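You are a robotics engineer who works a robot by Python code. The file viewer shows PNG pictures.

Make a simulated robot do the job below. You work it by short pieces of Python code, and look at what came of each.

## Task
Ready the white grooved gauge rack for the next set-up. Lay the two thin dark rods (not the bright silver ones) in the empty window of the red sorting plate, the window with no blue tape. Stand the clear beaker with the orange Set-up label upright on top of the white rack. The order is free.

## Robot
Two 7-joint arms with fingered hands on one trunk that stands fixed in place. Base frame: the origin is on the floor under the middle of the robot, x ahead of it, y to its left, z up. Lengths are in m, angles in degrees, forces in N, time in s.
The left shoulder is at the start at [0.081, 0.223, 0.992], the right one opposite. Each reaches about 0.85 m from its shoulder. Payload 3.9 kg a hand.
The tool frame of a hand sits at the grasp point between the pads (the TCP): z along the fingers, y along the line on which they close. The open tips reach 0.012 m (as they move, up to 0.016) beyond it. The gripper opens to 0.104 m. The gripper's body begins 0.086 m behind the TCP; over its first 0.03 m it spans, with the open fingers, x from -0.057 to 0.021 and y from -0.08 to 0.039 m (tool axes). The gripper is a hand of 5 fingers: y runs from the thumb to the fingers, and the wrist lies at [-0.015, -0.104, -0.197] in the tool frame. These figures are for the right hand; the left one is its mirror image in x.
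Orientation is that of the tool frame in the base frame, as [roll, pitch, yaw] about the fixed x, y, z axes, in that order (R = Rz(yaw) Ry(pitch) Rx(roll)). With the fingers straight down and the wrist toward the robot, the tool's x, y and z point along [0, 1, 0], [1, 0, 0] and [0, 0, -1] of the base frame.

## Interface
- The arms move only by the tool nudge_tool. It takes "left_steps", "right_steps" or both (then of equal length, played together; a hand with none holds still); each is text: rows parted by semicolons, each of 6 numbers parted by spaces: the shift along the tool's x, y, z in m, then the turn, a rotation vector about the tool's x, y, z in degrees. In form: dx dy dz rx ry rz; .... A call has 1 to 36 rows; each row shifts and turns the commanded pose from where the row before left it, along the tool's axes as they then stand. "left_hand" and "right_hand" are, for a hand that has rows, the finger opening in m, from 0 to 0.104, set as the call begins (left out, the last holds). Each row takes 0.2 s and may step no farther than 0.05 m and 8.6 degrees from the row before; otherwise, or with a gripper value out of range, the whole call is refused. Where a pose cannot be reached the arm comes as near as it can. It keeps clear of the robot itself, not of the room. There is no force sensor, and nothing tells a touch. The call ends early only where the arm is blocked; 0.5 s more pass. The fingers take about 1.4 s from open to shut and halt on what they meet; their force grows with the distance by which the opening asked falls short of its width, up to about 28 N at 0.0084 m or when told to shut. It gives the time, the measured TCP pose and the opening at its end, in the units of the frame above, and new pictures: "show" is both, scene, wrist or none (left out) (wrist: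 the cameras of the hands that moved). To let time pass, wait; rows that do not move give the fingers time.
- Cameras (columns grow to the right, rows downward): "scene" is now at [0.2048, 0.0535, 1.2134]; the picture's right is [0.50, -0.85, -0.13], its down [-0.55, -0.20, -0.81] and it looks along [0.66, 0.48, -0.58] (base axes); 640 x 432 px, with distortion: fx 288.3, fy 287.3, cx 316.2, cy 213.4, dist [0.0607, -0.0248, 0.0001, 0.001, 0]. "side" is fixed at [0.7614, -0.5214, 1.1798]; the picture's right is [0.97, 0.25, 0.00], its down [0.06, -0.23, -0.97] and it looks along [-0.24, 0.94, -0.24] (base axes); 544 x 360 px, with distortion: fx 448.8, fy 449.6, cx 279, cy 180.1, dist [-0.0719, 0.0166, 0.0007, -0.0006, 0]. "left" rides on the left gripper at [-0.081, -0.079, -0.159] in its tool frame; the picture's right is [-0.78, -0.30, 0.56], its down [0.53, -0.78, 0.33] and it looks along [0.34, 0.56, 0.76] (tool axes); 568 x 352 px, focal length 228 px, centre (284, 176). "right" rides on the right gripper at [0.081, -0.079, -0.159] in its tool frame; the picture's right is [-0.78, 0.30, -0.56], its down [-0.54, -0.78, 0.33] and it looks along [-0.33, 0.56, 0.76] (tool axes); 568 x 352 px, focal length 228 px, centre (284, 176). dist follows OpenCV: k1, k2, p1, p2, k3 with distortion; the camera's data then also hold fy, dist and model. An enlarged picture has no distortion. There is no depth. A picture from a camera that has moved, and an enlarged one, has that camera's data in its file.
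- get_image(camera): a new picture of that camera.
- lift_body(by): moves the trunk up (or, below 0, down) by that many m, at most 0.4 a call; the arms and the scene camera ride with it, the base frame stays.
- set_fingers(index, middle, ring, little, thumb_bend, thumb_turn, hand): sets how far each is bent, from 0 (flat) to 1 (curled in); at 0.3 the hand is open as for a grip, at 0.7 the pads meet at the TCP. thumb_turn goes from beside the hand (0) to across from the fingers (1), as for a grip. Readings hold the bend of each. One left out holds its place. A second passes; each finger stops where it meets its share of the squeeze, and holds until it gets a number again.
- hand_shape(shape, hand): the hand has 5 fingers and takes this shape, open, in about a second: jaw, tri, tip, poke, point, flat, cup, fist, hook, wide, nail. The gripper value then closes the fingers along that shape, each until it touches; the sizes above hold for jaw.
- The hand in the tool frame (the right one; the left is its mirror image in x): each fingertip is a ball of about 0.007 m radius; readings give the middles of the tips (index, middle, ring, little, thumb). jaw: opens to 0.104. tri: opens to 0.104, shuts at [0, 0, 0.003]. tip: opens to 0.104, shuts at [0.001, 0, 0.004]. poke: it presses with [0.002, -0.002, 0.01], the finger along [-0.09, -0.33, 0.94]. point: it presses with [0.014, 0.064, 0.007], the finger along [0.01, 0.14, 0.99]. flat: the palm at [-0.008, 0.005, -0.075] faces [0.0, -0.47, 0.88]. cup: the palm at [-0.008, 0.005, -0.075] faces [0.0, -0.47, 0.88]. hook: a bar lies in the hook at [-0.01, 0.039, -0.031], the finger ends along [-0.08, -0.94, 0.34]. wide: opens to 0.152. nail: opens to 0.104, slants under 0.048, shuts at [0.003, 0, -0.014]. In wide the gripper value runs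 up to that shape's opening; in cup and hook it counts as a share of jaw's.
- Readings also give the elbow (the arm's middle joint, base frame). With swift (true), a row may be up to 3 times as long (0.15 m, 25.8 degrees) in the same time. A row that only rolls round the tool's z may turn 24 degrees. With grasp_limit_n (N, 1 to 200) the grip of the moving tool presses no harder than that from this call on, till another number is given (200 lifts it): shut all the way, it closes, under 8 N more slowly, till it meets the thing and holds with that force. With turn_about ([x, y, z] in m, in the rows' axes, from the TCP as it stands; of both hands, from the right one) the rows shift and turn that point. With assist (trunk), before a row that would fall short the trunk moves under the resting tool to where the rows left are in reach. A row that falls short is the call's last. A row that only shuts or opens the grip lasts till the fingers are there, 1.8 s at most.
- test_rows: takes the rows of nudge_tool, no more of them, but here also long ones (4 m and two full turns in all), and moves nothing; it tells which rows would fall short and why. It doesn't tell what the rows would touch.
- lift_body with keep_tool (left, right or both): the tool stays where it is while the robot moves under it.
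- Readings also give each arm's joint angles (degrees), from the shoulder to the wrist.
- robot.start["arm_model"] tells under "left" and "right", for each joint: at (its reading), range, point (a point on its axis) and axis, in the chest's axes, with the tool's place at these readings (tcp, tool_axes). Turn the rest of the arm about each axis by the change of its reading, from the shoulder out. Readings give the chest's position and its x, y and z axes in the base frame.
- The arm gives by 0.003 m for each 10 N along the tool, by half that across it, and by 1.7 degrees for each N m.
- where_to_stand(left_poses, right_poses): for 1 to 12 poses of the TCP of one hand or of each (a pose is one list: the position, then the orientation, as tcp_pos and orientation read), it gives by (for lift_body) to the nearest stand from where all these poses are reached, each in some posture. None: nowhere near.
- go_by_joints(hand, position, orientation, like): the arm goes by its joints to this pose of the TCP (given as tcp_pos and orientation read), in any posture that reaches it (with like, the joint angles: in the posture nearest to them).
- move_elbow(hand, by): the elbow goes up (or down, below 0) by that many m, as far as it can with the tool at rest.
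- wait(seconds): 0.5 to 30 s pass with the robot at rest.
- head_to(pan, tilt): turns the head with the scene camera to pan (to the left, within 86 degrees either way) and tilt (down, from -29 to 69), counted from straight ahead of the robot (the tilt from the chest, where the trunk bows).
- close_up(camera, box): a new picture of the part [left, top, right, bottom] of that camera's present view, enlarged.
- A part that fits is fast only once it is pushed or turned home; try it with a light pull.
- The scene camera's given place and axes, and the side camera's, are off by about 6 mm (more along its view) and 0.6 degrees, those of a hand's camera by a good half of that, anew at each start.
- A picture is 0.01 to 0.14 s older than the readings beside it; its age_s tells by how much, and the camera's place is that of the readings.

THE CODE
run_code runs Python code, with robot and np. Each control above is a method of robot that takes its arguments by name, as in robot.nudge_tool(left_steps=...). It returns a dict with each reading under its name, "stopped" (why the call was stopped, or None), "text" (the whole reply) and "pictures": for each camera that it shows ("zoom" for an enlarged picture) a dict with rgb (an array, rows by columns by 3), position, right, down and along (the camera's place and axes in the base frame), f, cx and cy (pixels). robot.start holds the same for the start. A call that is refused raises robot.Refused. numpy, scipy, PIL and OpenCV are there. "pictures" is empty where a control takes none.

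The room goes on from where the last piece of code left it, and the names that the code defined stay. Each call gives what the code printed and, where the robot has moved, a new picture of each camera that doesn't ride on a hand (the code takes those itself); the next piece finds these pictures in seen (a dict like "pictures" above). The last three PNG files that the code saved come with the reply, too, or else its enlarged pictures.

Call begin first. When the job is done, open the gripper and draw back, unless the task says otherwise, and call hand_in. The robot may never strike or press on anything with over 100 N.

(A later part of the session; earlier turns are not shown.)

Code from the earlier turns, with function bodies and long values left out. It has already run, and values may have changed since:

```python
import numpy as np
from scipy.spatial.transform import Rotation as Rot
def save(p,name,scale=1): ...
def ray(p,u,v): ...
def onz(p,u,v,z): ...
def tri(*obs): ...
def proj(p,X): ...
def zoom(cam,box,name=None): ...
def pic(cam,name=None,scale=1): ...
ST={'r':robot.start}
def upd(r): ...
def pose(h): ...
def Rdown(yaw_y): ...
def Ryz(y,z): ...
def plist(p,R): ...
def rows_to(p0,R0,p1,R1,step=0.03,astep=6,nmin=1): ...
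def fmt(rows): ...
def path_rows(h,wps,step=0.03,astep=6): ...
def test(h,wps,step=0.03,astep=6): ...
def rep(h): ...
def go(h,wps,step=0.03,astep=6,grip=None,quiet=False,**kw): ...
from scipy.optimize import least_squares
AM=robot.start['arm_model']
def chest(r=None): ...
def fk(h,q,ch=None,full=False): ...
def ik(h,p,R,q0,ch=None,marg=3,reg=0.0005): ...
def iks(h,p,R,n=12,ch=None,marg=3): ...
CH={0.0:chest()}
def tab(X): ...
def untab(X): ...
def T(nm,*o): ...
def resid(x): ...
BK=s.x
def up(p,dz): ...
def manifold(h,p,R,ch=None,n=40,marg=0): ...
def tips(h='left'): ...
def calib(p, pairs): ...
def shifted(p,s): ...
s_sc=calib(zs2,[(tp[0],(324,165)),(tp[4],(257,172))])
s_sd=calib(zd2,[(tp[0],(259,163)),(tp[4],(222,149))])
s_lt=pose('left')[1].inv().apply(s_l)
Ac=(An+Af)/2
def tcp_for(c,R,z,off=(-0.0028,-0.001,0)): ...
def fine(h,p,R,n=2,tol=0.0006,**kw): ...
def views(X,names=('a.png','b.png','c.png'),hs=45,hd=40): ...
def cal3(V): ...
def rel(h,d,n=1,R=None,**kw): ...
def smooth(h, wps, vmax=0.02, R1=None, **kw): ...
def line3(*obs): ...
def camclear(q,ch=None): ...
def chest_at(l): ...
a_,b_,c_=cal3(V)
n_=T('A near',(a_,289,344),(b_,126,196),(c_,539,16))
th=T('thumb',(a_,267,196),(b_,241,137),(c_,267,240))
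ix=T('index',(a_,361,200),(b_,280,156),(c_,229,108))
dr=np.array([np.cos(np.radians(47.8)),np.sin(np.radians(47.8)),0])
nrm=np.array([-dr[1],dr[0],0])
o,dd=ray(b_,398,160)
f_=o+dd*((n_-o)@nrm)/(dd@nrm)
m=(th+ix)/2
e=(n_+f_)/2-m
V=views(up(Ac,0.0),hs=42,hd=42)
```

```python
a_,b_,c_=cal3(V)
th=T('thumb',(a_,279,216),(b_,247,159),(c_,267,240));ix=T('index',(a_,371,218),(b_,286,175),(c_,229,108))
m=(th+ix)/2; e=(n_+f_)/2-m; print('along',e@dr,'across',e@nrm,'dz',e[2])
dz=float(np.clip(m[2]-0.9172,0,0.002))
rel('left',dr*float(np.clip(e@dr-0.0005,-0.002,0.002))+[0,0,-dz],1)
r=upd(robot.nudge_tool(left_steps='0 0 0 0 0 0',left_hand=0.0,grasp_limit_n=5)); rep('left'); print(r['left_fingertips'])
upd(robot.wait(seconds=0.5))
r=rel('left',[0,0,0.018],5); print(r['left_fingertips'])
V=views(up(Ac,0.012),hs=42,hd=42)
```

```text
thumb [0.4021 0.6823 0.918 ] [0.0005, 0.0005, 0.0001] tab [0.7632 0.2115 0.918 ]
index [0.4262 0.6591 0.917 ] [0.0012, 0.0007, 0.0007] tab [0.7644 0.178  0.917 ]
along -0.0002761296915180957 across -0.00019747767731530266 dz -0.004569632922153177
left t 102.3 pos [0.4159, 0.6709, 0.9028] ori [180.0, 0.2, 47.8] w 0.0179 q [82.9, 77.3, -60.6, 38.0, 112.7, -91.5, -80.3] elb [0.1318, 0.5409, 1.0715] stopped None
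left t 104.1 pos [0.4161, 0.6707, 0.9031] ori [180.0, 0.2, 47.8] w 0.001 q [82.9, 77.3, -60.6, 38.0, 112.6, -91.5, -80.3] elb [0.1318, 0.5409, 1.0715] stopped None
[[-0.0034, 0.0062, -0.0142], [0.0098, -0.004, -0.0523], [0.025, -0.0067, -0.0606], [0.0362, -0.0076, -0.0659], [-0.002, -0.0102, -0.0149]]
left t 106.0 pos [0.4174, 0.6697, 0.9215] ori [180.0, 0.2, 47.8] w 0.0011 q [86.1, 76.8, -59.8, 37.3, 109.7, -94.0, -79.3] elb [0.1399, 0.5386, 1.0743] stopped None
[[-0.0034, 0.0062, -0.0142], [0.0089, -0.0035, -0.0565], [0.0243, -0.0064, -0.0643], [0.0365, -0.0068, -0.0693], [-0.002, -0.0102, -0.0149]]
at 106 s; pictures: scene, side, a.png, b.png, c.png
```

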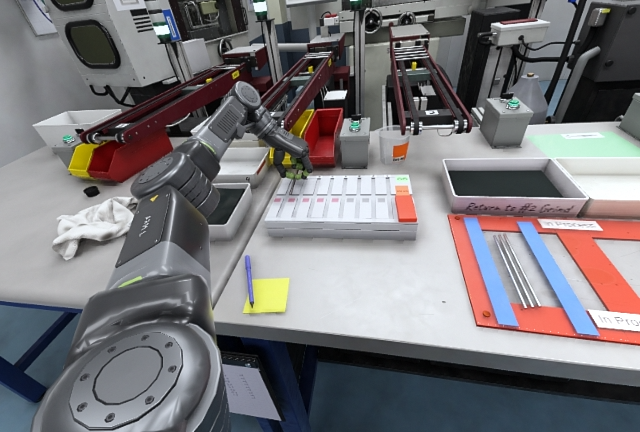

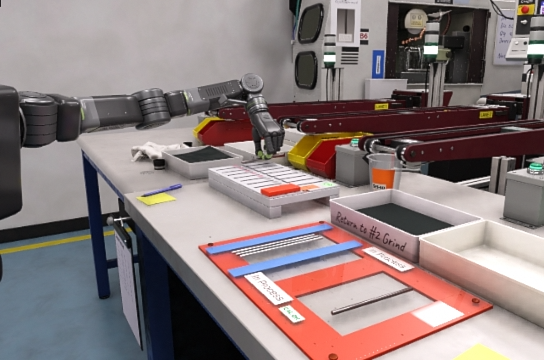

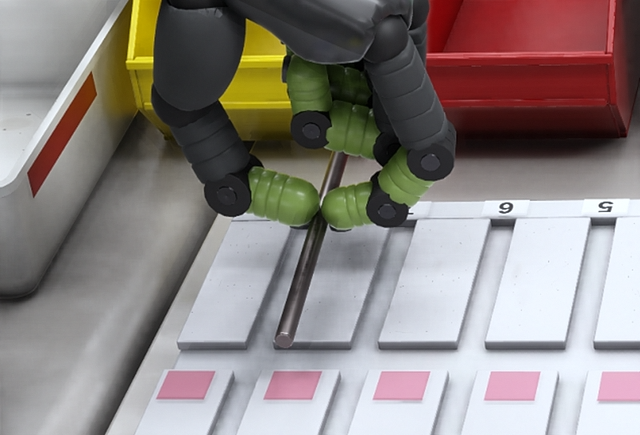

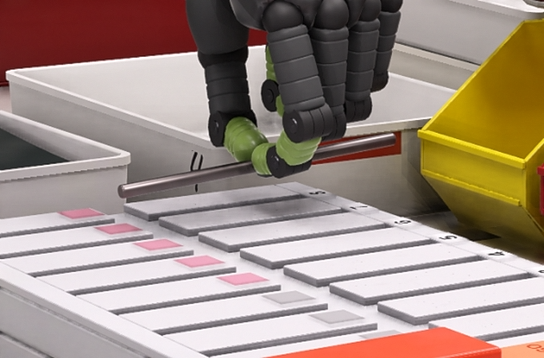

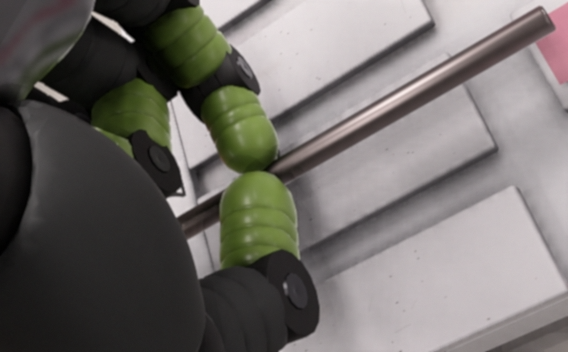

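```python
smooth('left',[untab([0.755,0.185,0.94]),untab([0.70,0.08,0.955]),untab([0.66,-0.02,0.958]),untab([0.60,-0.17,0.95])],0.018,R1=Rdown(-44))
zoom('left',[220,160,360,260],'a.png')
r=upd(robot.lift_body(by=-0.08,keep_tool='left')); rep('left'); print(r['chest position'])
upd(robot.head_to(pan=15,tilt=25))
zoom('left',[220,160,360,260],'b.png')
```

```text
left t 114.3 pos [0.5495, 0.2962, 0.9471] ori [-180.0, -0.2, 46.3] w 0.0005 q [86.8, 61.1, -64.1, 91.9, 94.5, -70.9, -15.0] elb [0.2198, 0.5005, 1.0582] stopped None
left t 116.3 pos [0.5492, 0.2958, 0.9474] ori [179.9, -0.2, 46.3] w 0.0005 q [102.0, 62.0, -58.9, 94.8, 97.9, -82.6, -9.7] elb [0.252, 0.5038, 0.9965] stopped None
[0.0421, 0.0011, 1.0049]
at 118 s; pictures: scene, side, a.png, b.png
```

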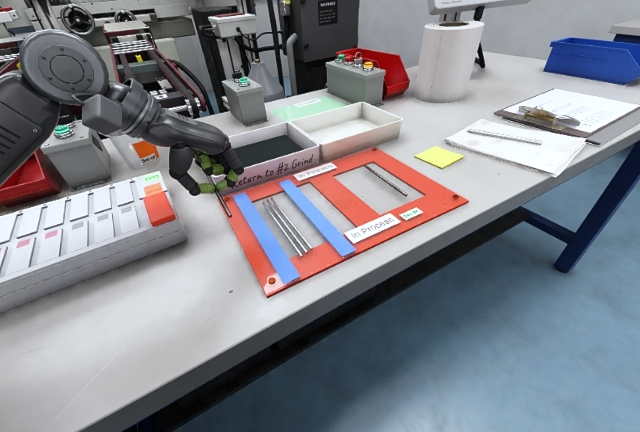

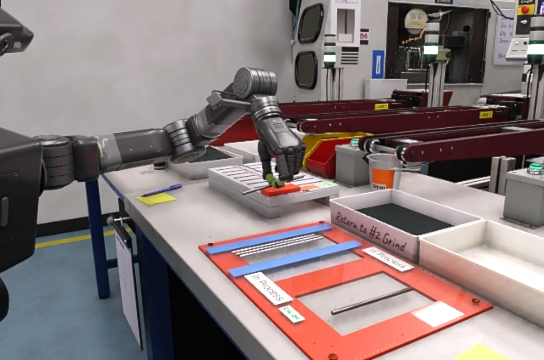

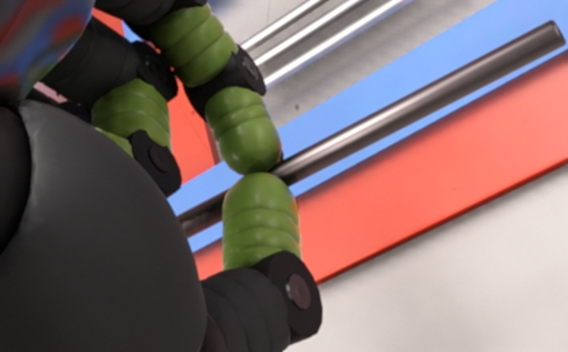

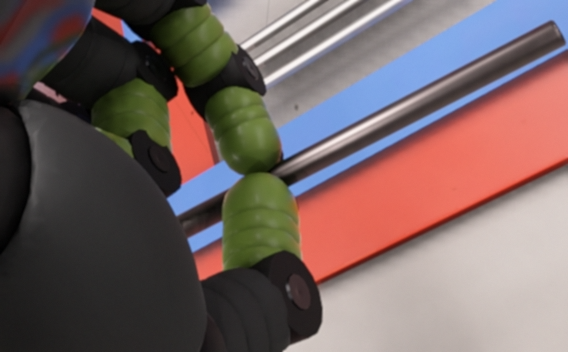

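```python
Rw=Rdown(-46.3)
W2=tcp_for(untab([0.5727,-0.448,0]),Rw,0.8615)
smooth('left',[untab([0.578,-0.37,0.93]),up(W2,0.035)],0.016,R1=Rw)
V=views(up(W2,0.015),hs=70,hd=90)
print([tab(t) for t in (tips()[4],tips()[0])])
```

```text
left t 123.9 pos [0.7249, 0.076, 0.8976] ori [-179.9, 0.0, 43.6] w 0.0004 q [105.4, 15.2, -66.2, 47.9, 84.1, -72.6, -16.1] elb [0.4015, 0.2929, 1.008] stopped None
[array([ 0.5716, -0.4385,  0.9131]), array([ 0.5683, -0.4542,  0.9111])]
at 124 s; pictures: scene, side, a.png, b.png, c.png
```

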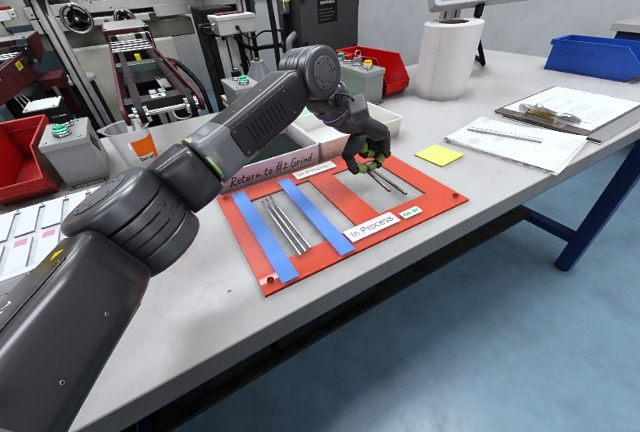

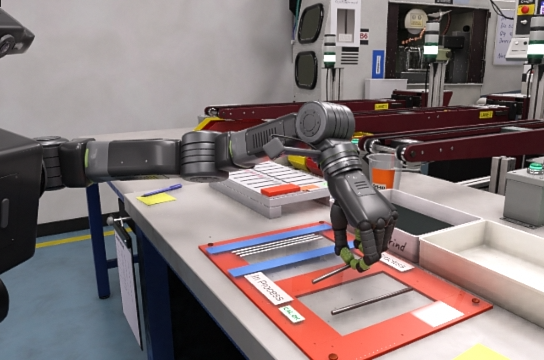

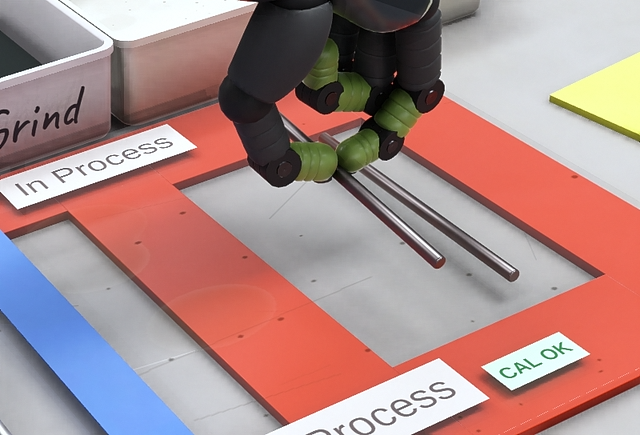

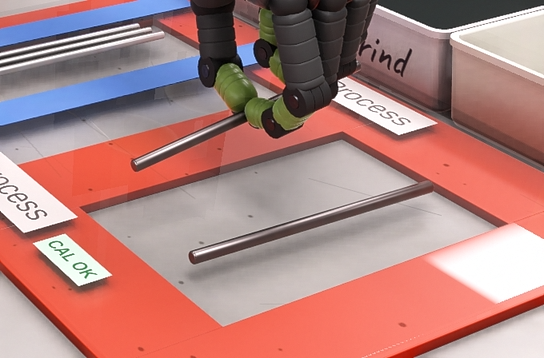

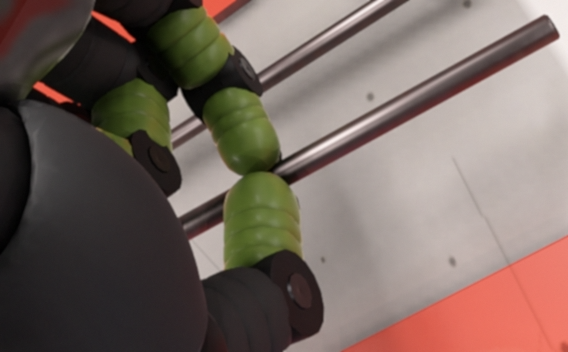

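```python
a_,b_,c_=cal3(V)
n_=T('near',(a_,439,263),(b_,135,165))
T('r1 near',(a_,514,276),(b_,193,258))
dr=line3((a_,(439,263),(286,121)),(b_,(135,165),(245,116)),(c_,(551,28),(182,227))); dr*=np.sign(dr[0]); print(np.degrees(np.arctan2(dr[1],dr[0])),np.degrees(np.arcsin(dr[2])))
mid=n_+dr*0.0705; print('mid',tab(mid))
e=np.array([0.5727,-0.448,0.8715])-tab(mid); print(e)
rel('left',untab([np.clip(e[0],-.005,.005),np.clip(e[1],-.004,.004),-0.018]),5)
rel('left',[0,0,max(e[2]+0.018+0.005,-0.014)],6)
V=views(up(W2,0.01),hs=70,hd=90)
print([tab(t) for t in (tips()[4],tips()[0])])
```

```text
near [0.6713 0.0256 0.8961] [0.001, 0.001] tab [ 0.5007 -0.4479  0.8961]
r1 near [ 0.7029 -0.0057  0.8712] [0.0011, 0.0011] tab [ 0.5016 -0.4924  0.8712]
44.17120255734928 8.967201083749607
mid [ 0.5703 -0.4477  0.907 ]
[ 0.0024 -0.0003 -0.0355]
left t 126.0 pos [0.7285, 0.0773, 0.8804] ori [-179.9, 0.0, 43.6] w 0.0004 q [103.6, 15.6, -66.2, 48.3, 83.4, -71.2, -16.5] elb [0.3989, 0.2928, 0.998] stopped None
left t 127.5 pos [0.7278, 0.0782, 0.8665] ori [-179.9, 0.0, 43.6] w 0.0004 q [102.2, 16.0, -66.2, 49.2, 82.9, -70.2, -16.4] elb [0.3996, 0.2954, 0.989] stopped None
[array([ 0.5752, -0.4389,  0.882 ]), array([ 0.5719, -0.4546,  0.88  ])]
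at 127 s; pictures: scene, side, a.png, b.png, c.png
```

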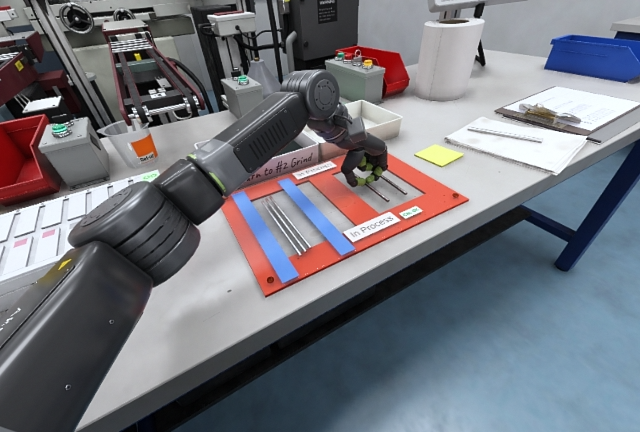

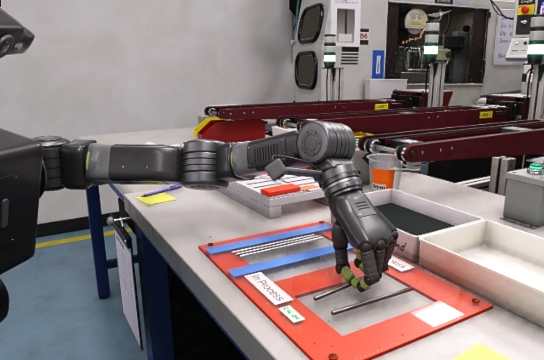

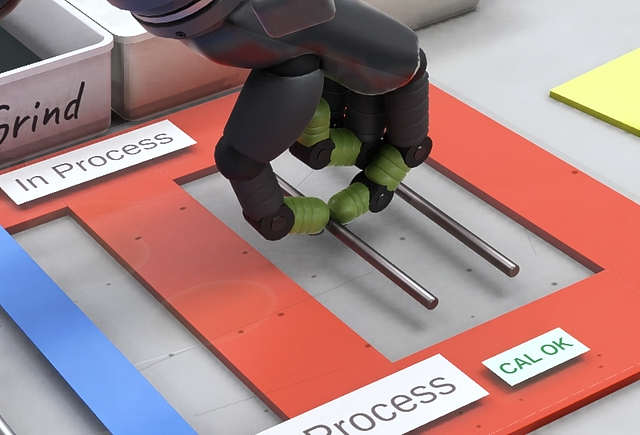

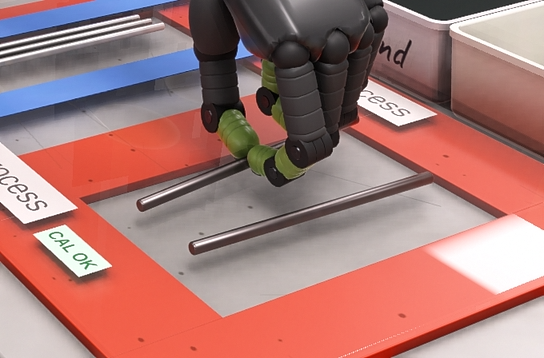

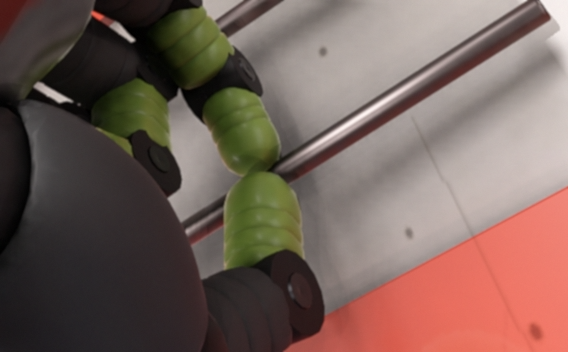

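```python
a_,b_,c_=cal3(V)
n_=T('near',(a_,432,303),(b_,140,205))
dr=line3((a_,(432,303),(283,183)),(b_,(140,205),(248,163)),(c_,(542,11),(187,234))); dr*=np.sign(dr[0]); print(np.degrees(np.arctan2(dr[1],dr[0])),np.degrees(np.arcsin(dr[2])))
mid=n_+dr*0.0705; print('mid',tab(mid))
rel('left',[0,0,-0.0052],4)
r=upd(robot.nudge_tool(left_steps='0 0 0 0 0 0; 0 0 0 0 0 0',left_hand=0.008)); rep('left'); print(r['left_fingertips'])
upd(robot.wait(seconds=1.5))
V=views(up(W2,0.01),hs=70,hd=90)
```

```text
near [0.674  0.0264 0.8714] [0.0009, 0.0009] tab [ 0.5032 -0.4492  0.8714]
45.570431529144656 3.9134341793818557
mid [ 0.5735 -0.4473  0.8762]
left t 128.6 pos [0.7264, 0.0778, 0.8624] ori [-179.9, 0.0, 43.6] w 0.0006 q [102.3, 16.3, -68.3, 49.3, 84.4, -68.8, -16.4] elb [0.3985, 0.2976, 0.9923] stopped None
left t 129.9 pos [0.7264, 0.0777, 0.8619] ori [-179.9, 0.0, 43.6] w 0.0092 q [102.3, 16.3, -68.3, 49.3, 84.4, -68.9, -16.4] elb [0.3997, 0.2979, 0.9877] stopped None
[[-0.0055, 0.0085, -0.0137], [0.0089, -0.0035, -0.0565], [0.0248, -0.0052, -0.0639], [0.0367, -0.0057, -0.0696], [-0.0029, -0.0134, -0.0155]]
at 131 s; pictures: scene, side, a.png, b.png, c.png
```

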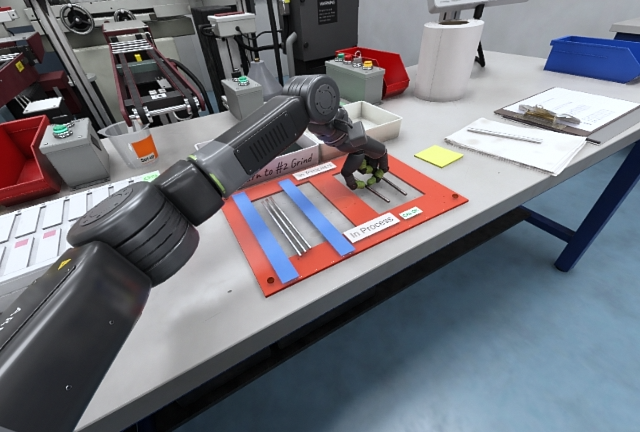

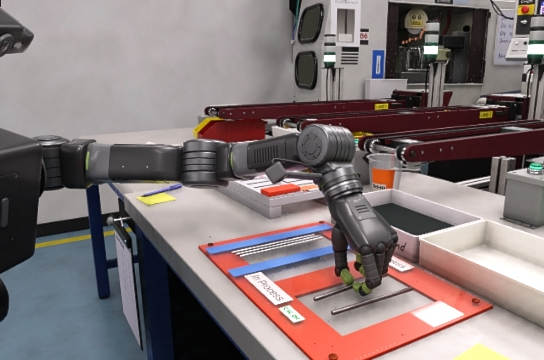

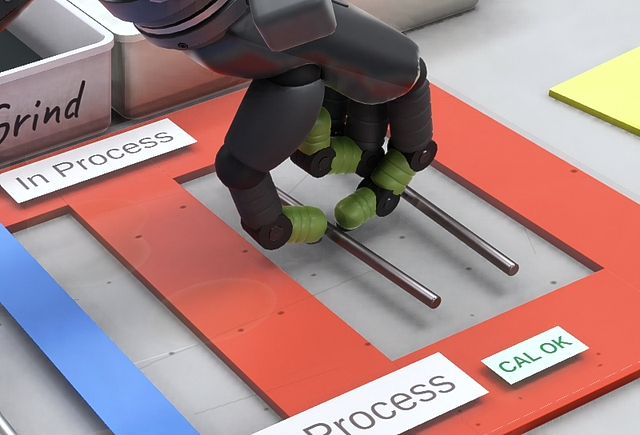

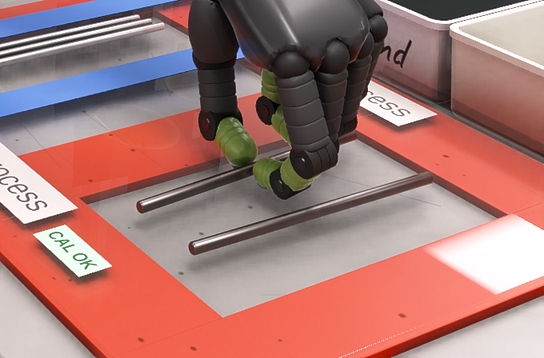

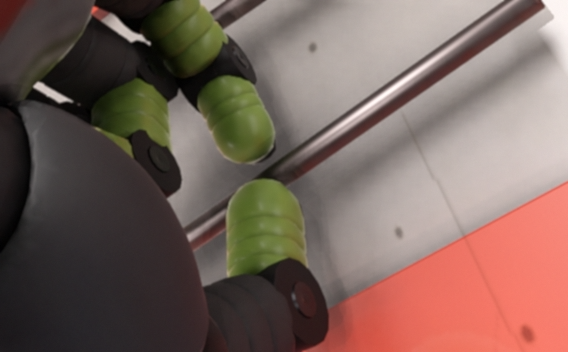

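```python
r=upd(robot.nudge_tool(left_steps='0 0 0 0 0 0; 0 0 0 0 0 0',left_hand=0.015)); rep('left')
upd(robot.wait(seconds=1.0))
rel('left',[0,0,0.015],5)
smooth('left',[untab([0.573,-0.44,0.91]),untab([0.58,-0.35,0.95]),untab([0.60,-0.17,0.98])],0.025)
V=views(untab([0.5727,-0.475,0.87]),hs=70,hd=100)
```

```text
left t 132.6 pos [0.7271, 0.0781, 0.8619] ori [-179.9, 0.0, 43.6] w 0.0171 q [102.3, 16.3, -68.3, 49.3, 84.4, -68.8, -16.4] elb [0.3984, 0.2972, 0.9908] stopped None
left t 135.0 pos [0.7278, 0.0772, 0.8771] ori [-179.9, 0.0, 43.6] w 0.0159 q [103.7, 15.6, -67.7, 47.9, 84.6, -70.3, -16.8] elb [0.399, 0.2927, 1.0004] stopped None
left t 140.2 pos [0.5492, 0.293, 0.9786] ori [-179.9, 0.0, 43.6] w 0.0159 q [105.7, 59.1, -56.9, 90.5, 99.7, -88.1, -12.0] elb [0.2622, 0.4943, 1.008] stopped None
at 140 s; pictures: scene, side, a.png, b.png, c.png
```

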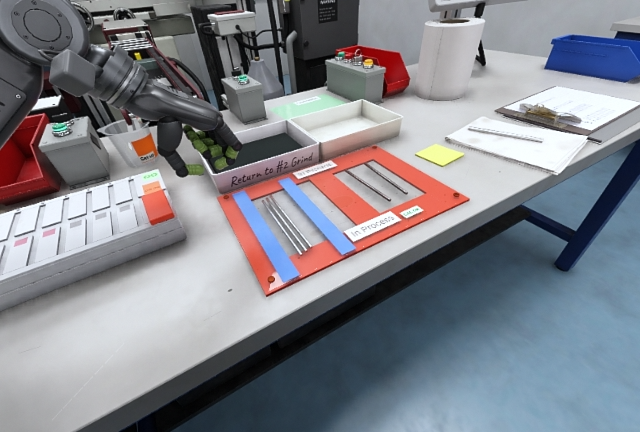

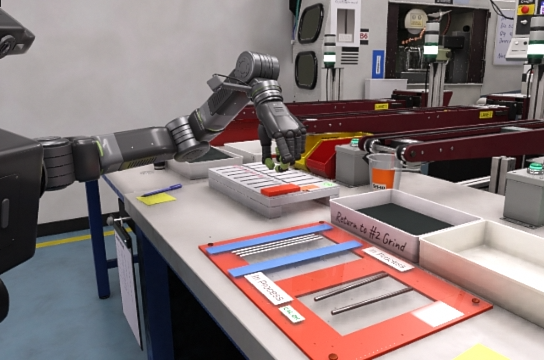

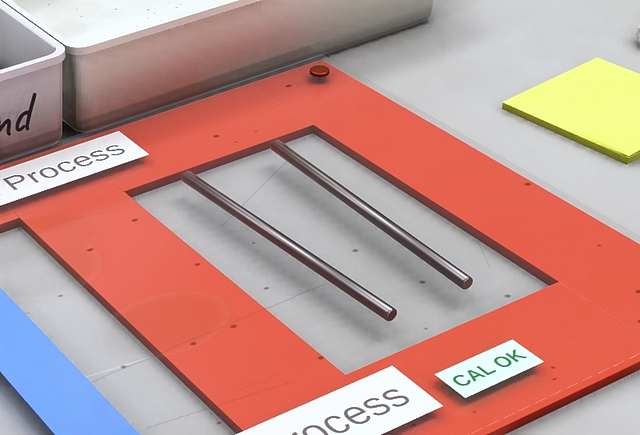

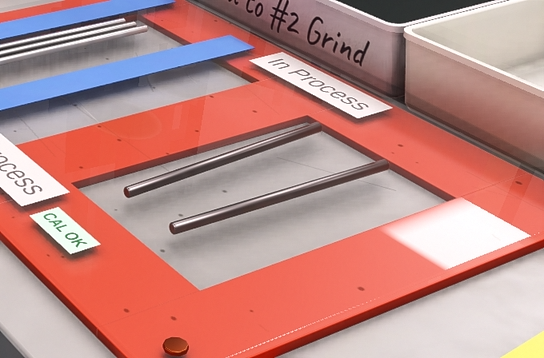

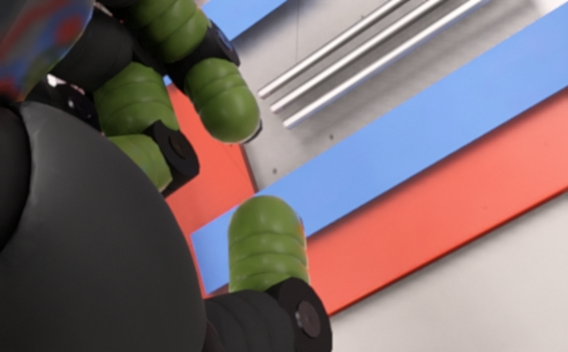

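```python
a_,b_,c_=cal3(V)
RE=[T('r2 near',(a_,391,314),(b_,128,191)),T('r2 far',(a_,187,178),(b_,321,127)),T('r1 near',(a_,467,283),(b_,173,228)),T('r1 far',(a_,275,146),(b_,388,164))]
smooth('left',[[0.58,0.30,1.0]],0.02,R1=Rdown(14))
r=upd(robot.hand_shape(shape='tri',hand='left')); print(r['left_fingertips'])
upd(robot.head_to(pan=35,tilt=18))
P,R=pose('left')
PZ={}
for w,nm in ((0.0,'a.png'),(0.026,'b.png')):
    r=upd(robot.nudge_tool(left_steps='0 0 0 0 0 0',left_hand=w)); print(r['left_width'],r['left_fingertips'],r['left_bend'])
    c=proj(pic('side'),up(P,0.06))
    PZ[w]=zoom('side',[int(c[0]-85),int(c[1]-56),int(c[0]+85),int(c[1]+56)],nm)
c=proj(pic('scene'),up(P,0.06))
PZ['sc']=zoom('scene',[int(c[0]-100),int(c[1]-68),int(c[0]+100),int(c[1]+68)],'c.png')
P,R=pose('left')
for k in PZ: print(k,proj(shifted(PZ[k],s_sc if k=='sc' else s_sd),P))
```

```text
r2 near [0.6754 0.0241 0.8715] [0.0013, 0.0013] tab [ 0.5026 -0.4518  0.8715]
r2 far [0.7702 0.1263 0.8711] [0.0007, 0.0007] tab [ 0.6418 -0.4442  0.8711]
r1 near [ 0.7027 -0.0057  0.8715] [0.0012, 0.0012] tab [ 0.5016 -0.4922  0.8715]
r1 far [0.806  0.0883 0.8716] [0.0007, 0.0007] tab [ 0.6411 -0.4963  0.8716]
left t 144.2 pos [0.5809, 0.3022, 1.0004] ori [179.9, 0.0, 104.0] w 0.0159 q [114.1, 52.4, -65.3, 97.0, 68.1, -100.3, 50.8] elb [0.2886, 0.4724, 1.0385] stopped None
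[[-0.008, 0.0563, 0.0035], [0.0089, 0.0567, 0.0051], [0.0254, -0.0072, -0.0557], [0.0358, -0.0082, -0.0614], [-0.0008, -0.0558, 0.0025]]
0.0002 [[-0.0088, 0.0032, 0.0043], [0.0088, 0.0033, 0.0034], [0.0249, -0.0072, -0.057], [0.0364, -0.0078, -0.0625], [0.0005, -0.0065, 0.0028]] [0.7, 0.71, 0.96, 0.97, 0.7, 1.0]
0.0232 [[-0.0081, 0.0199, 0.004], [0.0086, 0.0203, 0.0036], [0.0242, -0.0067, -0.0544], [0.0357, -0.0087, -0.0621], [0.0004, -0.0206, 0.0029]] [0.59, 0.6, 0.95, 0.96, 0.61, 1.0]
0.0 [264.5268 274.5433]
0.026 [264.5268 274.5433]
sc [336.2338 324.7121]
at 152 s; pictures: scene, side, a.png, b.png, c.png
```

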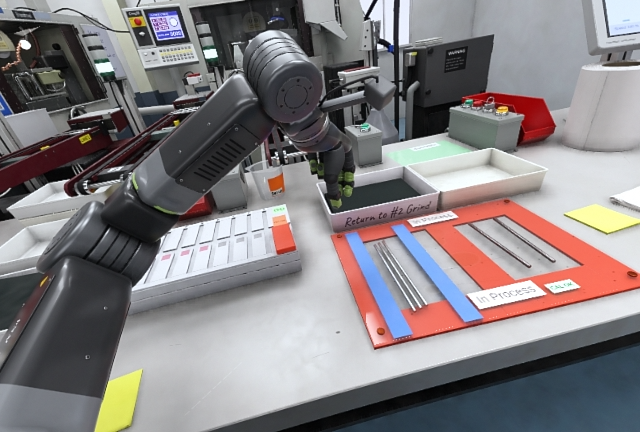

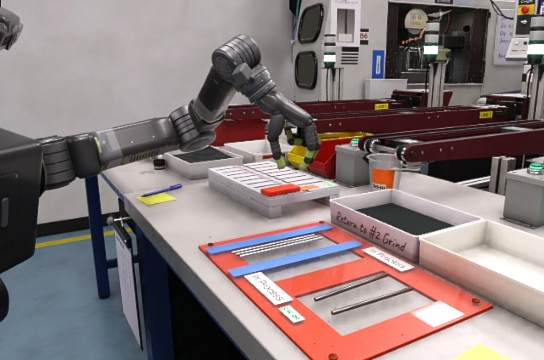

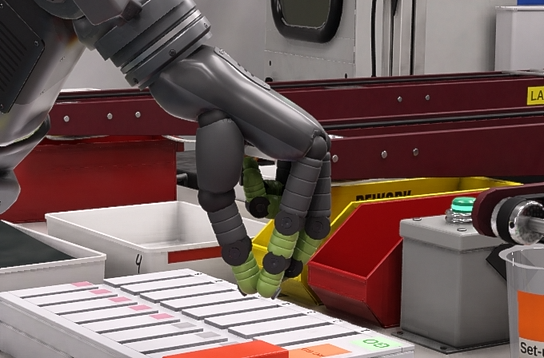

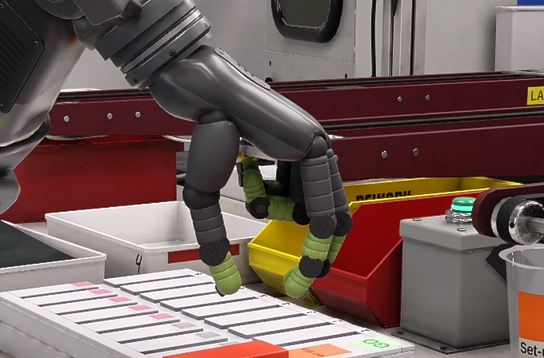

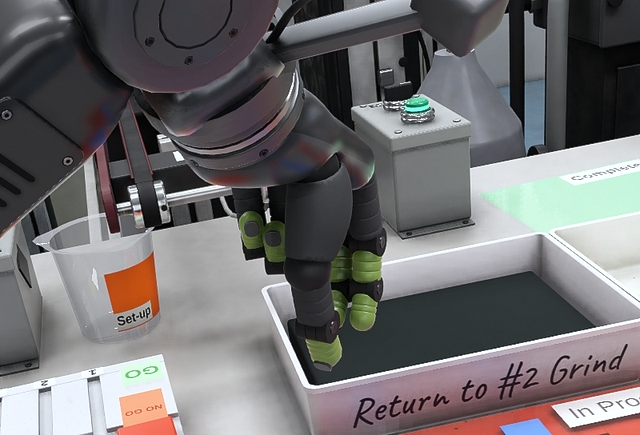

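```python
def Rtilt(yaw,tilt):
    a=np.radians(yaw);t=np.radians(tilt); h=np.array([np.cos(a),np.sin(a),0])
    return Ryz(h*np.cos(t)+np.array([0,0,np.sin(t)]),h*np.sin(t)-np.array([0,0,np.cos(t)]))
for tl in (6,10,14,18):
    Rb=Rtilt(25,tl)
    wps=[(untab([0.80,-0.03,1.02]),Rb),(untab([0.935,-0.03,0.985]),Rb),(untab([0.942,-0.035,0.935]),Rb)]
    r=robot.test_rows(left_steps=fmt(path_rows('left',wps,10,170))); print(tl,r['text'].split('\n')[0])
Rb=Rtilt(25,14)
smooth('left',[untab([0.70,-0.06,1.02]),untab([0.81,-0.01,1.02])],0.025,R1=Rb)
print(camclear(ST['r']['left_joint angles']))
upd(robot.head_to(pan=42,tilt=15))
lb=pic('left','c.png',2)
c=proj(pic('scene'),[0.746,0.645,0.95]); zb1=zoom('scene',[int(c[0]-60),int(c[1]-41),int(c[0]+60),int(c[1]+41)],'a.png')
zb2=zoom('side',[300,100,440,193],'b.png')
```

```text
6 left hand would fall short: row 2, 3 (row 2: the arm is stretched; short by 0.008 m and 0.0 degrees; the last pose is in reach with the trunk moved by -0.05 m; with assist the robot looks for a place from which the rows are in reach)
10 every row is in reach
14 every row is in reach
18 every row is in reach
left t 155.3 pos [0.5911, 0.5551, 1.021] ori [166.2, -0.2, 114.7] w 0.0232 q [111.9, 71.7, -62.6, 81.8, 60.6, -80.3, 28.2] elb [0.2, 0.5292, 1.0157] stopped None
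0.10646602821151176
at 156 s; pictures: scene, side, c.png, a.png, b.png
```

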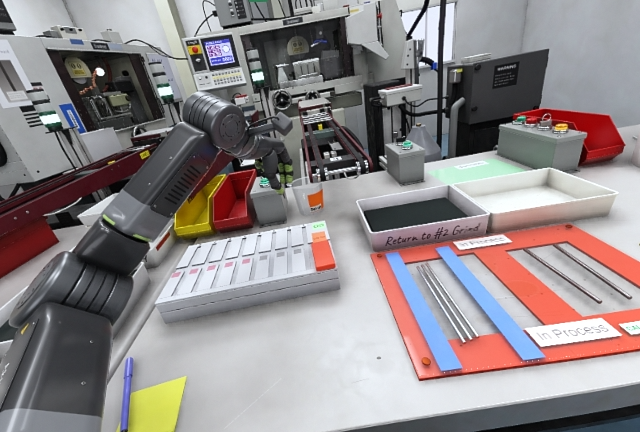

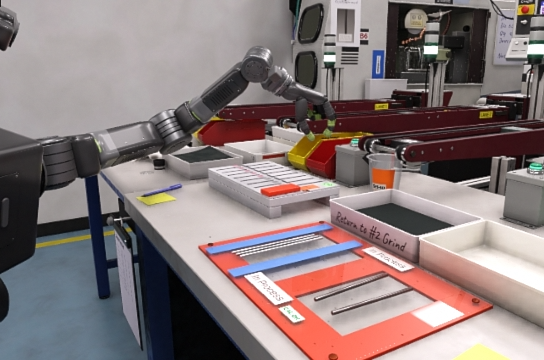

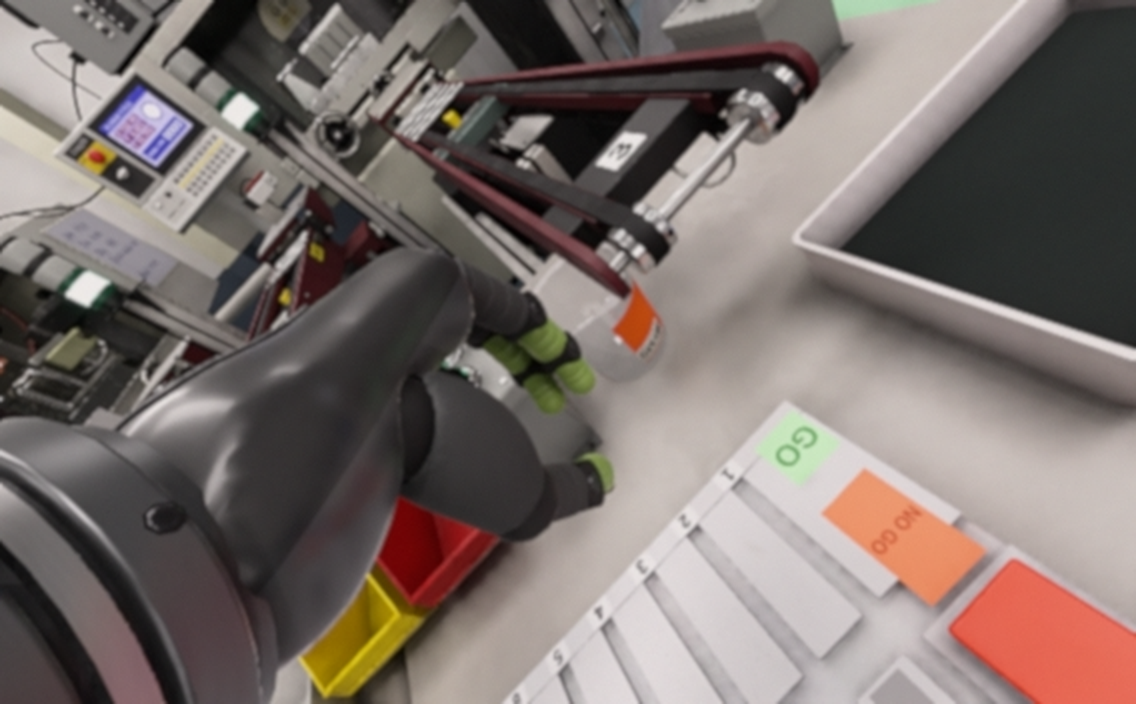

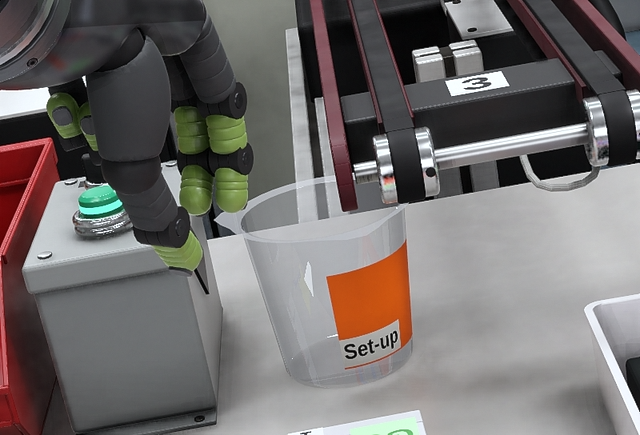

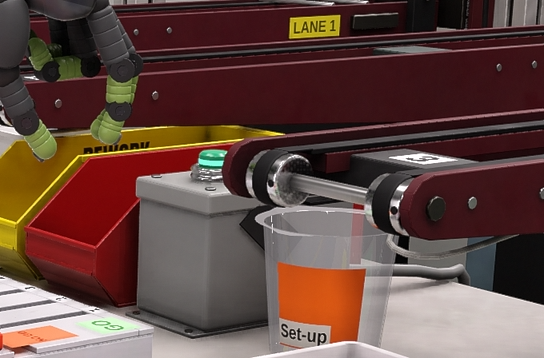

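```python
zb3=zoom('left',[240,80,400,205],'a.png')
a_=shifted(zb1,s_sc);b_=shifted(zb2,s_sd);c_=shifted(lb,pose('left')[1].apply(s_lt))
T('index',(a_,231,196),(b_,108,134),(c_,583/2,381/2));T('thumb',(a_,187,256),(b_,45,147));print([tab(t) for t in (tips()[0],tips()[4])])
T('label3',(a_,477,83),(b_,414,159),(c_,621/2,150/2))
T('Lrail tip',(a_,346,188),(b_,223,170),(c_,622/2,288/2))
T('labelTL',(a_,326,277),(b_,277,262))
T('label BL',(a_,346,369),(b_,283,347))
T('spout',(a_,212,220),(b_,255,218))
T('box top NR screw',(a_,150,238),(b_,211,187));T('box top NL screw',(a_,44,255),(b_,156,177));T('green',(a_,99,194),(b_,212,153))
T('box base screw R',(a_,200,418),(b_,190,330))
T('rack far right',(a_,419,410),(b_,153,326),(c_,786/2,403/2))
T('tray corner',(a_,586,308),(b_,350,343),(c_,795/2,240/2))
for uv in ((341,195),(330,130),(320,60),(310,3)): print('rail left edge',tab(onz(a_,*uv,1.017)))
o,dd=ray(b_,247,198); 
for uv in ((247,198),(247,138),(223,170)):
    o,dd=ray(b_,*uv); to=tab(o); td=tab(dd); print('rail side',to+td*(-0.080-to[1])/td[1])
sil=[(a_,[(246,240),(287,368),(411,350),(406,220)]),(b_,[(265,232),(270,340),(380,340),(393,260)])]
rim=[(a_,[(280,243),(330,240),(380,225),(270,193),(315,180)]),(b_,[(300,236),(350,237),(300,208),(350,209)])]
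bot=[(a_,[(330,388),(370,382),(400,368)])]
ZT=0.8595
s=least_squares(resid,BK,x_scale=0.01); print(s.x,np.abs(s.fun).max(),tab([s.x[0],s.x[1],0])); BK2=s.x
```

```text
index [0.61   0.5541 1.0219] [0.0026, 0.0009, 0.0021] tab [ 0.8237 -0.0251  1.0219]
thumb [0.5716 0.5473 1.0123] [0.0003, 0.0003] tab [ 0.7914 -0.0033  1.0123]
[array([ 0.8271, -0.0257,  1.0219]), array([ 0.7926, -0.0045,  1.0132])]
label3 [0.7985 0.566  1.0127] [0.0016, 0.0016, 0.0012] tab [ 0.9676 -0.1475  1.0127]
Lrail tip [0.6825 0.5574 1.    ] [0.0014, 0.0012, 0.0015] tab [ 0.8781 -0.0731  1.    ]
labelTL [0.7168 0.6213 0.93  ] [0.0001, 0.0001] tab [ 0.9472 -0.051   0.93  ]
label BL [0.7235 0.6269 0.8703] [0.0003, 0.0003] tab [ 0.956  -0.0516  0.8703]
spout [0.6994 0.6837 0.9544] [0.0073, 0.0073] tab [0.9781 0.006  0.9544]
box top NR screw [0.6648 0.6942 0.9652] [0.001, 0.001] tab [0.9604 0.0375 0.9652]
box top NL screw [0.6219 0.731  0.9662] [0.0008, 0.0008] tab [0.9551 0.0939 0.9662]
green [0.6623 0.726  0.9861] [0.0006, 0.0006] tab [0.9807 0.0621 0.9861]
box base screw R [0.6555 0.6769 0.8641] [0.0008, 0.0008] tab [0.9417 0.0316 0.8641]
rack far right [0.6469 0.5004 0.9107] [0.0017, 0.0026, 0.0025] tab [ 0.813  -0.0894  0.9107]
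tray corner [0.7657 0.4872 0.9122] [0.0026, 0.0013, 0.0022] tab [ 0.8893 -0.1814  0.9122]
rail left edge [ 0.8195 -0.0705  1.017 ]
rail left edge [ 0.9197 -0.0682  1.017 ]
rail left edge [ 1.0626 -0.066   1.017 ]
rail left edge [ 1.2222 -0.0622  1.017 ]
rail side [ 0.894  -0.08    0.9826]
rail side [ 0.8917 -0.08    1.0209]
rail side [ 0.8736 -0.08    1.0022]
[0.7501 0.6499 0.0357 0.0451 0.9533 0.0517] 0.0013736957082917667 [ 0.991  -0.0536  0.    ]
at 156 s; pictures: a.png
```

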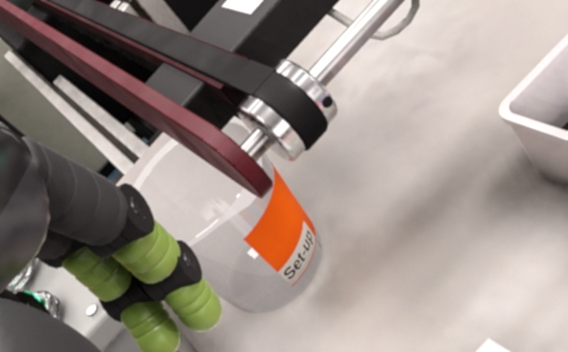

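```python
BC=np.array([BK2[0],BK2[1],0]); hd=10.0
hv=np.array([np.cos(np.radians(hd)),np.sin(np.radians(hd)),0])
Rb=Rtilt(hd,12)
PG=BC-hv*0.0425+[0,0,0.937]; print(PG,tab(PG))
pre=PG-hv*0.004+[0,0,0.045]
wps=[(pre+untab([-0.08,0.008,0.005]),Rb),(pre,Rb),(PG,Rb)]
print(robot.test_rows(left_steps=fmt(path_rows('left',wps,10,170)))['text'])
smooth('left',[pre+untab([-0.08,0.008,0.005])],0.015,R1=Rb)
smooth('left',[pre+untab([-0.035,0.005,0.0])],0.01,R1=Rb)
def bviews(X,hs=50,hd_=55):
    out=[]
    for cam,nm,hw in (('scene','a.png',hs),('side','b.png',hd_)):
        p=pic(cam); c=proj(p,X); H_,W_=p['rgb'].shape[:2]; hh=hw*H_/W_
        out.append(zoom(cam,[int(c[0]-hw),int(c[1]-hh),int(c[0]+hw),int(c[1]+hh)],nm))
    out.append(zoom('left',[200,100,400,255],'c.png'))
    return out
V=bviews(PG+[0,0,0.03])
```

```text
[0.7083 0.6425 0.937 ] [ 0.9558 -0.0299  0.937 ]
left hand would fall short: row 2, 3 (row 2: the arm is stretched; short by 0.017 m and 0.0 degrees; no clear posture reaches the last pose from here; it does with the tool turned by [24.0, -17.0, 5.0] degrees about the base axes; with assist the robot looks for a place from which the rows are in reach)
left fingertips at the last pose, as now bent (base frame): [[0.728, 0.638, 0.938], [0.725, 0.655, 0.938], [0.684, 0.663, 0.99], [0.68, 0.675, 0.996], [0.687, 0.639, 0.93]]
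left t 159.0 pos [0.6401, 0.5925, 0.9875] ori [167.7, 0.2, 100.5] w 0.0232 q [109.1, 64.9, -61.7, 58.0, 73.5, -69.2, -0.1] elb [0.2329, 0.5124, 1.0203] stopped None
left t 161.0 pos [0.6741, 0.621, 0.9818] ori [167.9, -0.1, 99.9] w 0.0232 q [113.1, 53.9, -60.7, 34.3, 73.2, -66.6, -14.6] elb [0.2803, 0.4769, 1.0419] stopped None
at 161 s; pictures: scene, side, a.png, b.png, c.png
```

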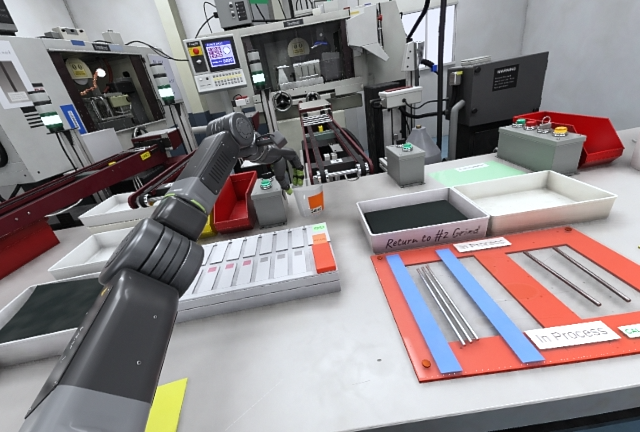

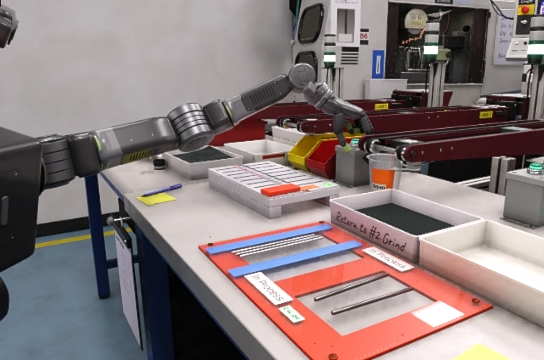

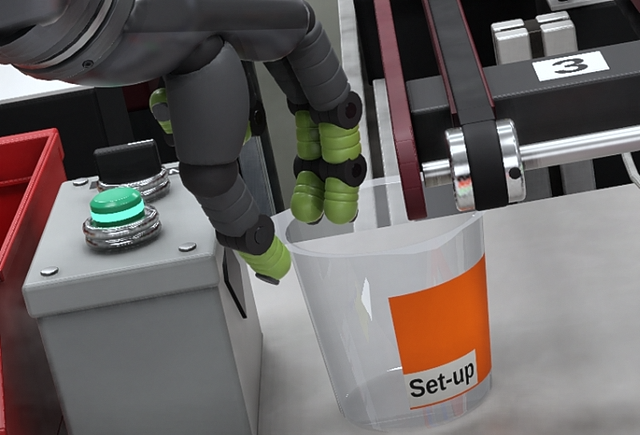

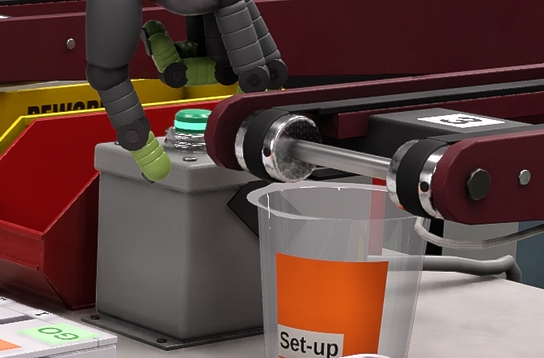

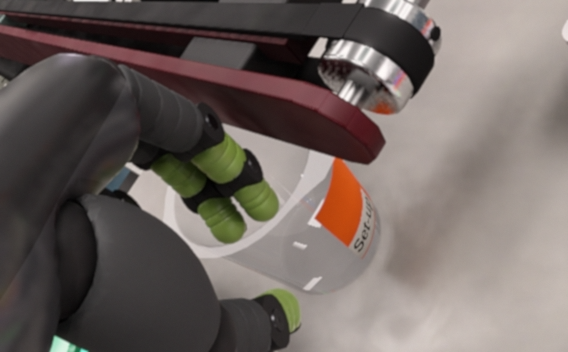

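```python
def wdist(P,R,l):
    c,C=chest_at(l) if l>=0 else (CH[0.0][0]+(CH[-0.058][0]-CH[0.0][0])*l/-0.058, Rot.from_euler('y',np.arcsin(CH[0.0][1][0,2])+(np.arcsin(CH[-0.058][1][0,2])-np.arcsin(CH[0.0][1][0,2]))*l/-0.058).as_matrix())
    sh=c+C@np.array(AM['left']['point'][1]); return np.linalg.norm(P+R.apply([0.015,-0.104,-0.197])-sh)
print('now',wdist(*pose('left'),0),'pre old',wdist(pre,Rb,0))
for hd_ in (10,16,22):
    hv_=np.array([np.cos(np.radians(hd_)),np.sin(np.radians(hd_)),0]); Pg=BC-hv_*0.0425+[0,0,0.937]
    for tl in (12,15,18):
        print(hd_,tl,[ (round(wdist(Pg-hv_*0.004+[0,0,0.035],Rtilt(hd_,tl),l),3),round(wdist(Pg,Rtilt(hd_,tl),l),3)) for l in (0,-0.03,-0.06)])
```

```text
now 0.6162040304614701 pre old 0.6518237463991792
10 12 [(np.float64(0.649), np.float64(0.646)), (np.float64(0.647), np.float64(0.641)), (np.float64(0.648), np.float64(0.64))]
10 15 [(np.float64(0.64), np.float64(0.637)), (np.float64(0.638), np.float64(0.632)), (np.float64(0.638), np.float64(0.63))]
10 18 [(np.float64(0.632), np.float64(0.628)), (np.float64(0.629), np.float64(0.623)), (np.float64(0.629), np.float64(0.621))]
16 12 [(np.float64(0.639), np.float64(0.636)), (np.float64(0.637), np.float64(0.631)), (np.float64(0.637), np.float64(0.629))]
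16 15 [(np.float64(0.63), np.float64(0.626)), (np.float64(0.627), np.float64(0.622)), (np.float64(0.627), np.float64(0.619))]
16 18 [(np.float64(0.62), np.float64(0.617)), (np.float64(0.618), np.float64(0.612)), (np.float64(0.617), np.float64(0.61))]
22 12 [(np.float64(0.632), np.float64(0.628)), (np.float64(0.629), np.float64(0.623)), (np.float64(0.629), np.float64(0.621))]
22 15 [(np.float64(0.622), np.float64(0.618)), (np.float64(0.619), np.float64(0.613)), (np.float64(0.619), np.float64(0.611))]
22 18 [(np.float64(0.612), np.float64(0.609)), (np.float64(0.609), np.float64(0.604)), (np.float64(0.609), np.float64(0.601))]
at 161 s; pictures: none, as the robot has not moved
```

```python
def hvec(a): return np.array([np.cos(np.radians(a)),np.sin(np.radians(a)),0])
Rb=Rtilt(17,16); hv=hvec(17)
PG=BC-hvec(13)*0.0425+[0,0,0.937]; print(PG,tab(PG))
pre=PG-hv*0.004+[0,0,0.038]
print(wdist(pre,Rb,0),wdist(PG,Rb,0))
smooth('left',[pre+untab([-0.03,0.005,0.005])],0.008,R1=Rb)
print(robot.test_rows(left_steps=fmt(path_rows('left',[(pre,Rb),(PG,Rb)],10,170)))['text'])
smooth('left',[pre],0.008,R1=Rb)
V=bviews(PG+[0,0,0.03])
print([tab(t) for t in tips()])
```

```text
[0.7087 0.6403 0.937 ] [ 0.9546 -0.0317  0.937 ]
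0.6269213736221028 0.6229109997567455
left t 162.2 pos [0.6819, 0.6213, 0.9801] ori [164.2, 0.0, 106.5] w 0.0232 q [109.4, 58.0, -61.8, 45.3, 68.1, -61.8, -0.4] elb [0.2654, 0.4917, 1.0239] stopped None
every row is in reach
left fingertips at the last pose, as now bent (base frame): [[0.729, 0.639, 0.938], [0.724, 0.655, 0.938], [0.679, 0.657, 0.988], [0.673, 0.667, 0.994], [0.689, 0.635, 0.928]]
left t 163.8 pos [0.7046, 0.6389, 0.9736] ori [164.2, 0.1, 107.0] w 0.0232 q [113.5, 48.7, -60.6, 24.8, 68.8, -58.3, -12.1] elb [0.3089, 0.4612, 1.0435] stopped None
[array([ 0.965 , -0.0463,  0.9752]), array([ 0.9728, -0.0315,  0.9756]), array([0.9427, 0.0014, 1.0241]), array([0.9444, 0.0135, 1.0309]), array([ 0.9339, -0.0209,  0.9652])]
at 164 s; pictures: scene, side, a.png, b.png, c.png
```

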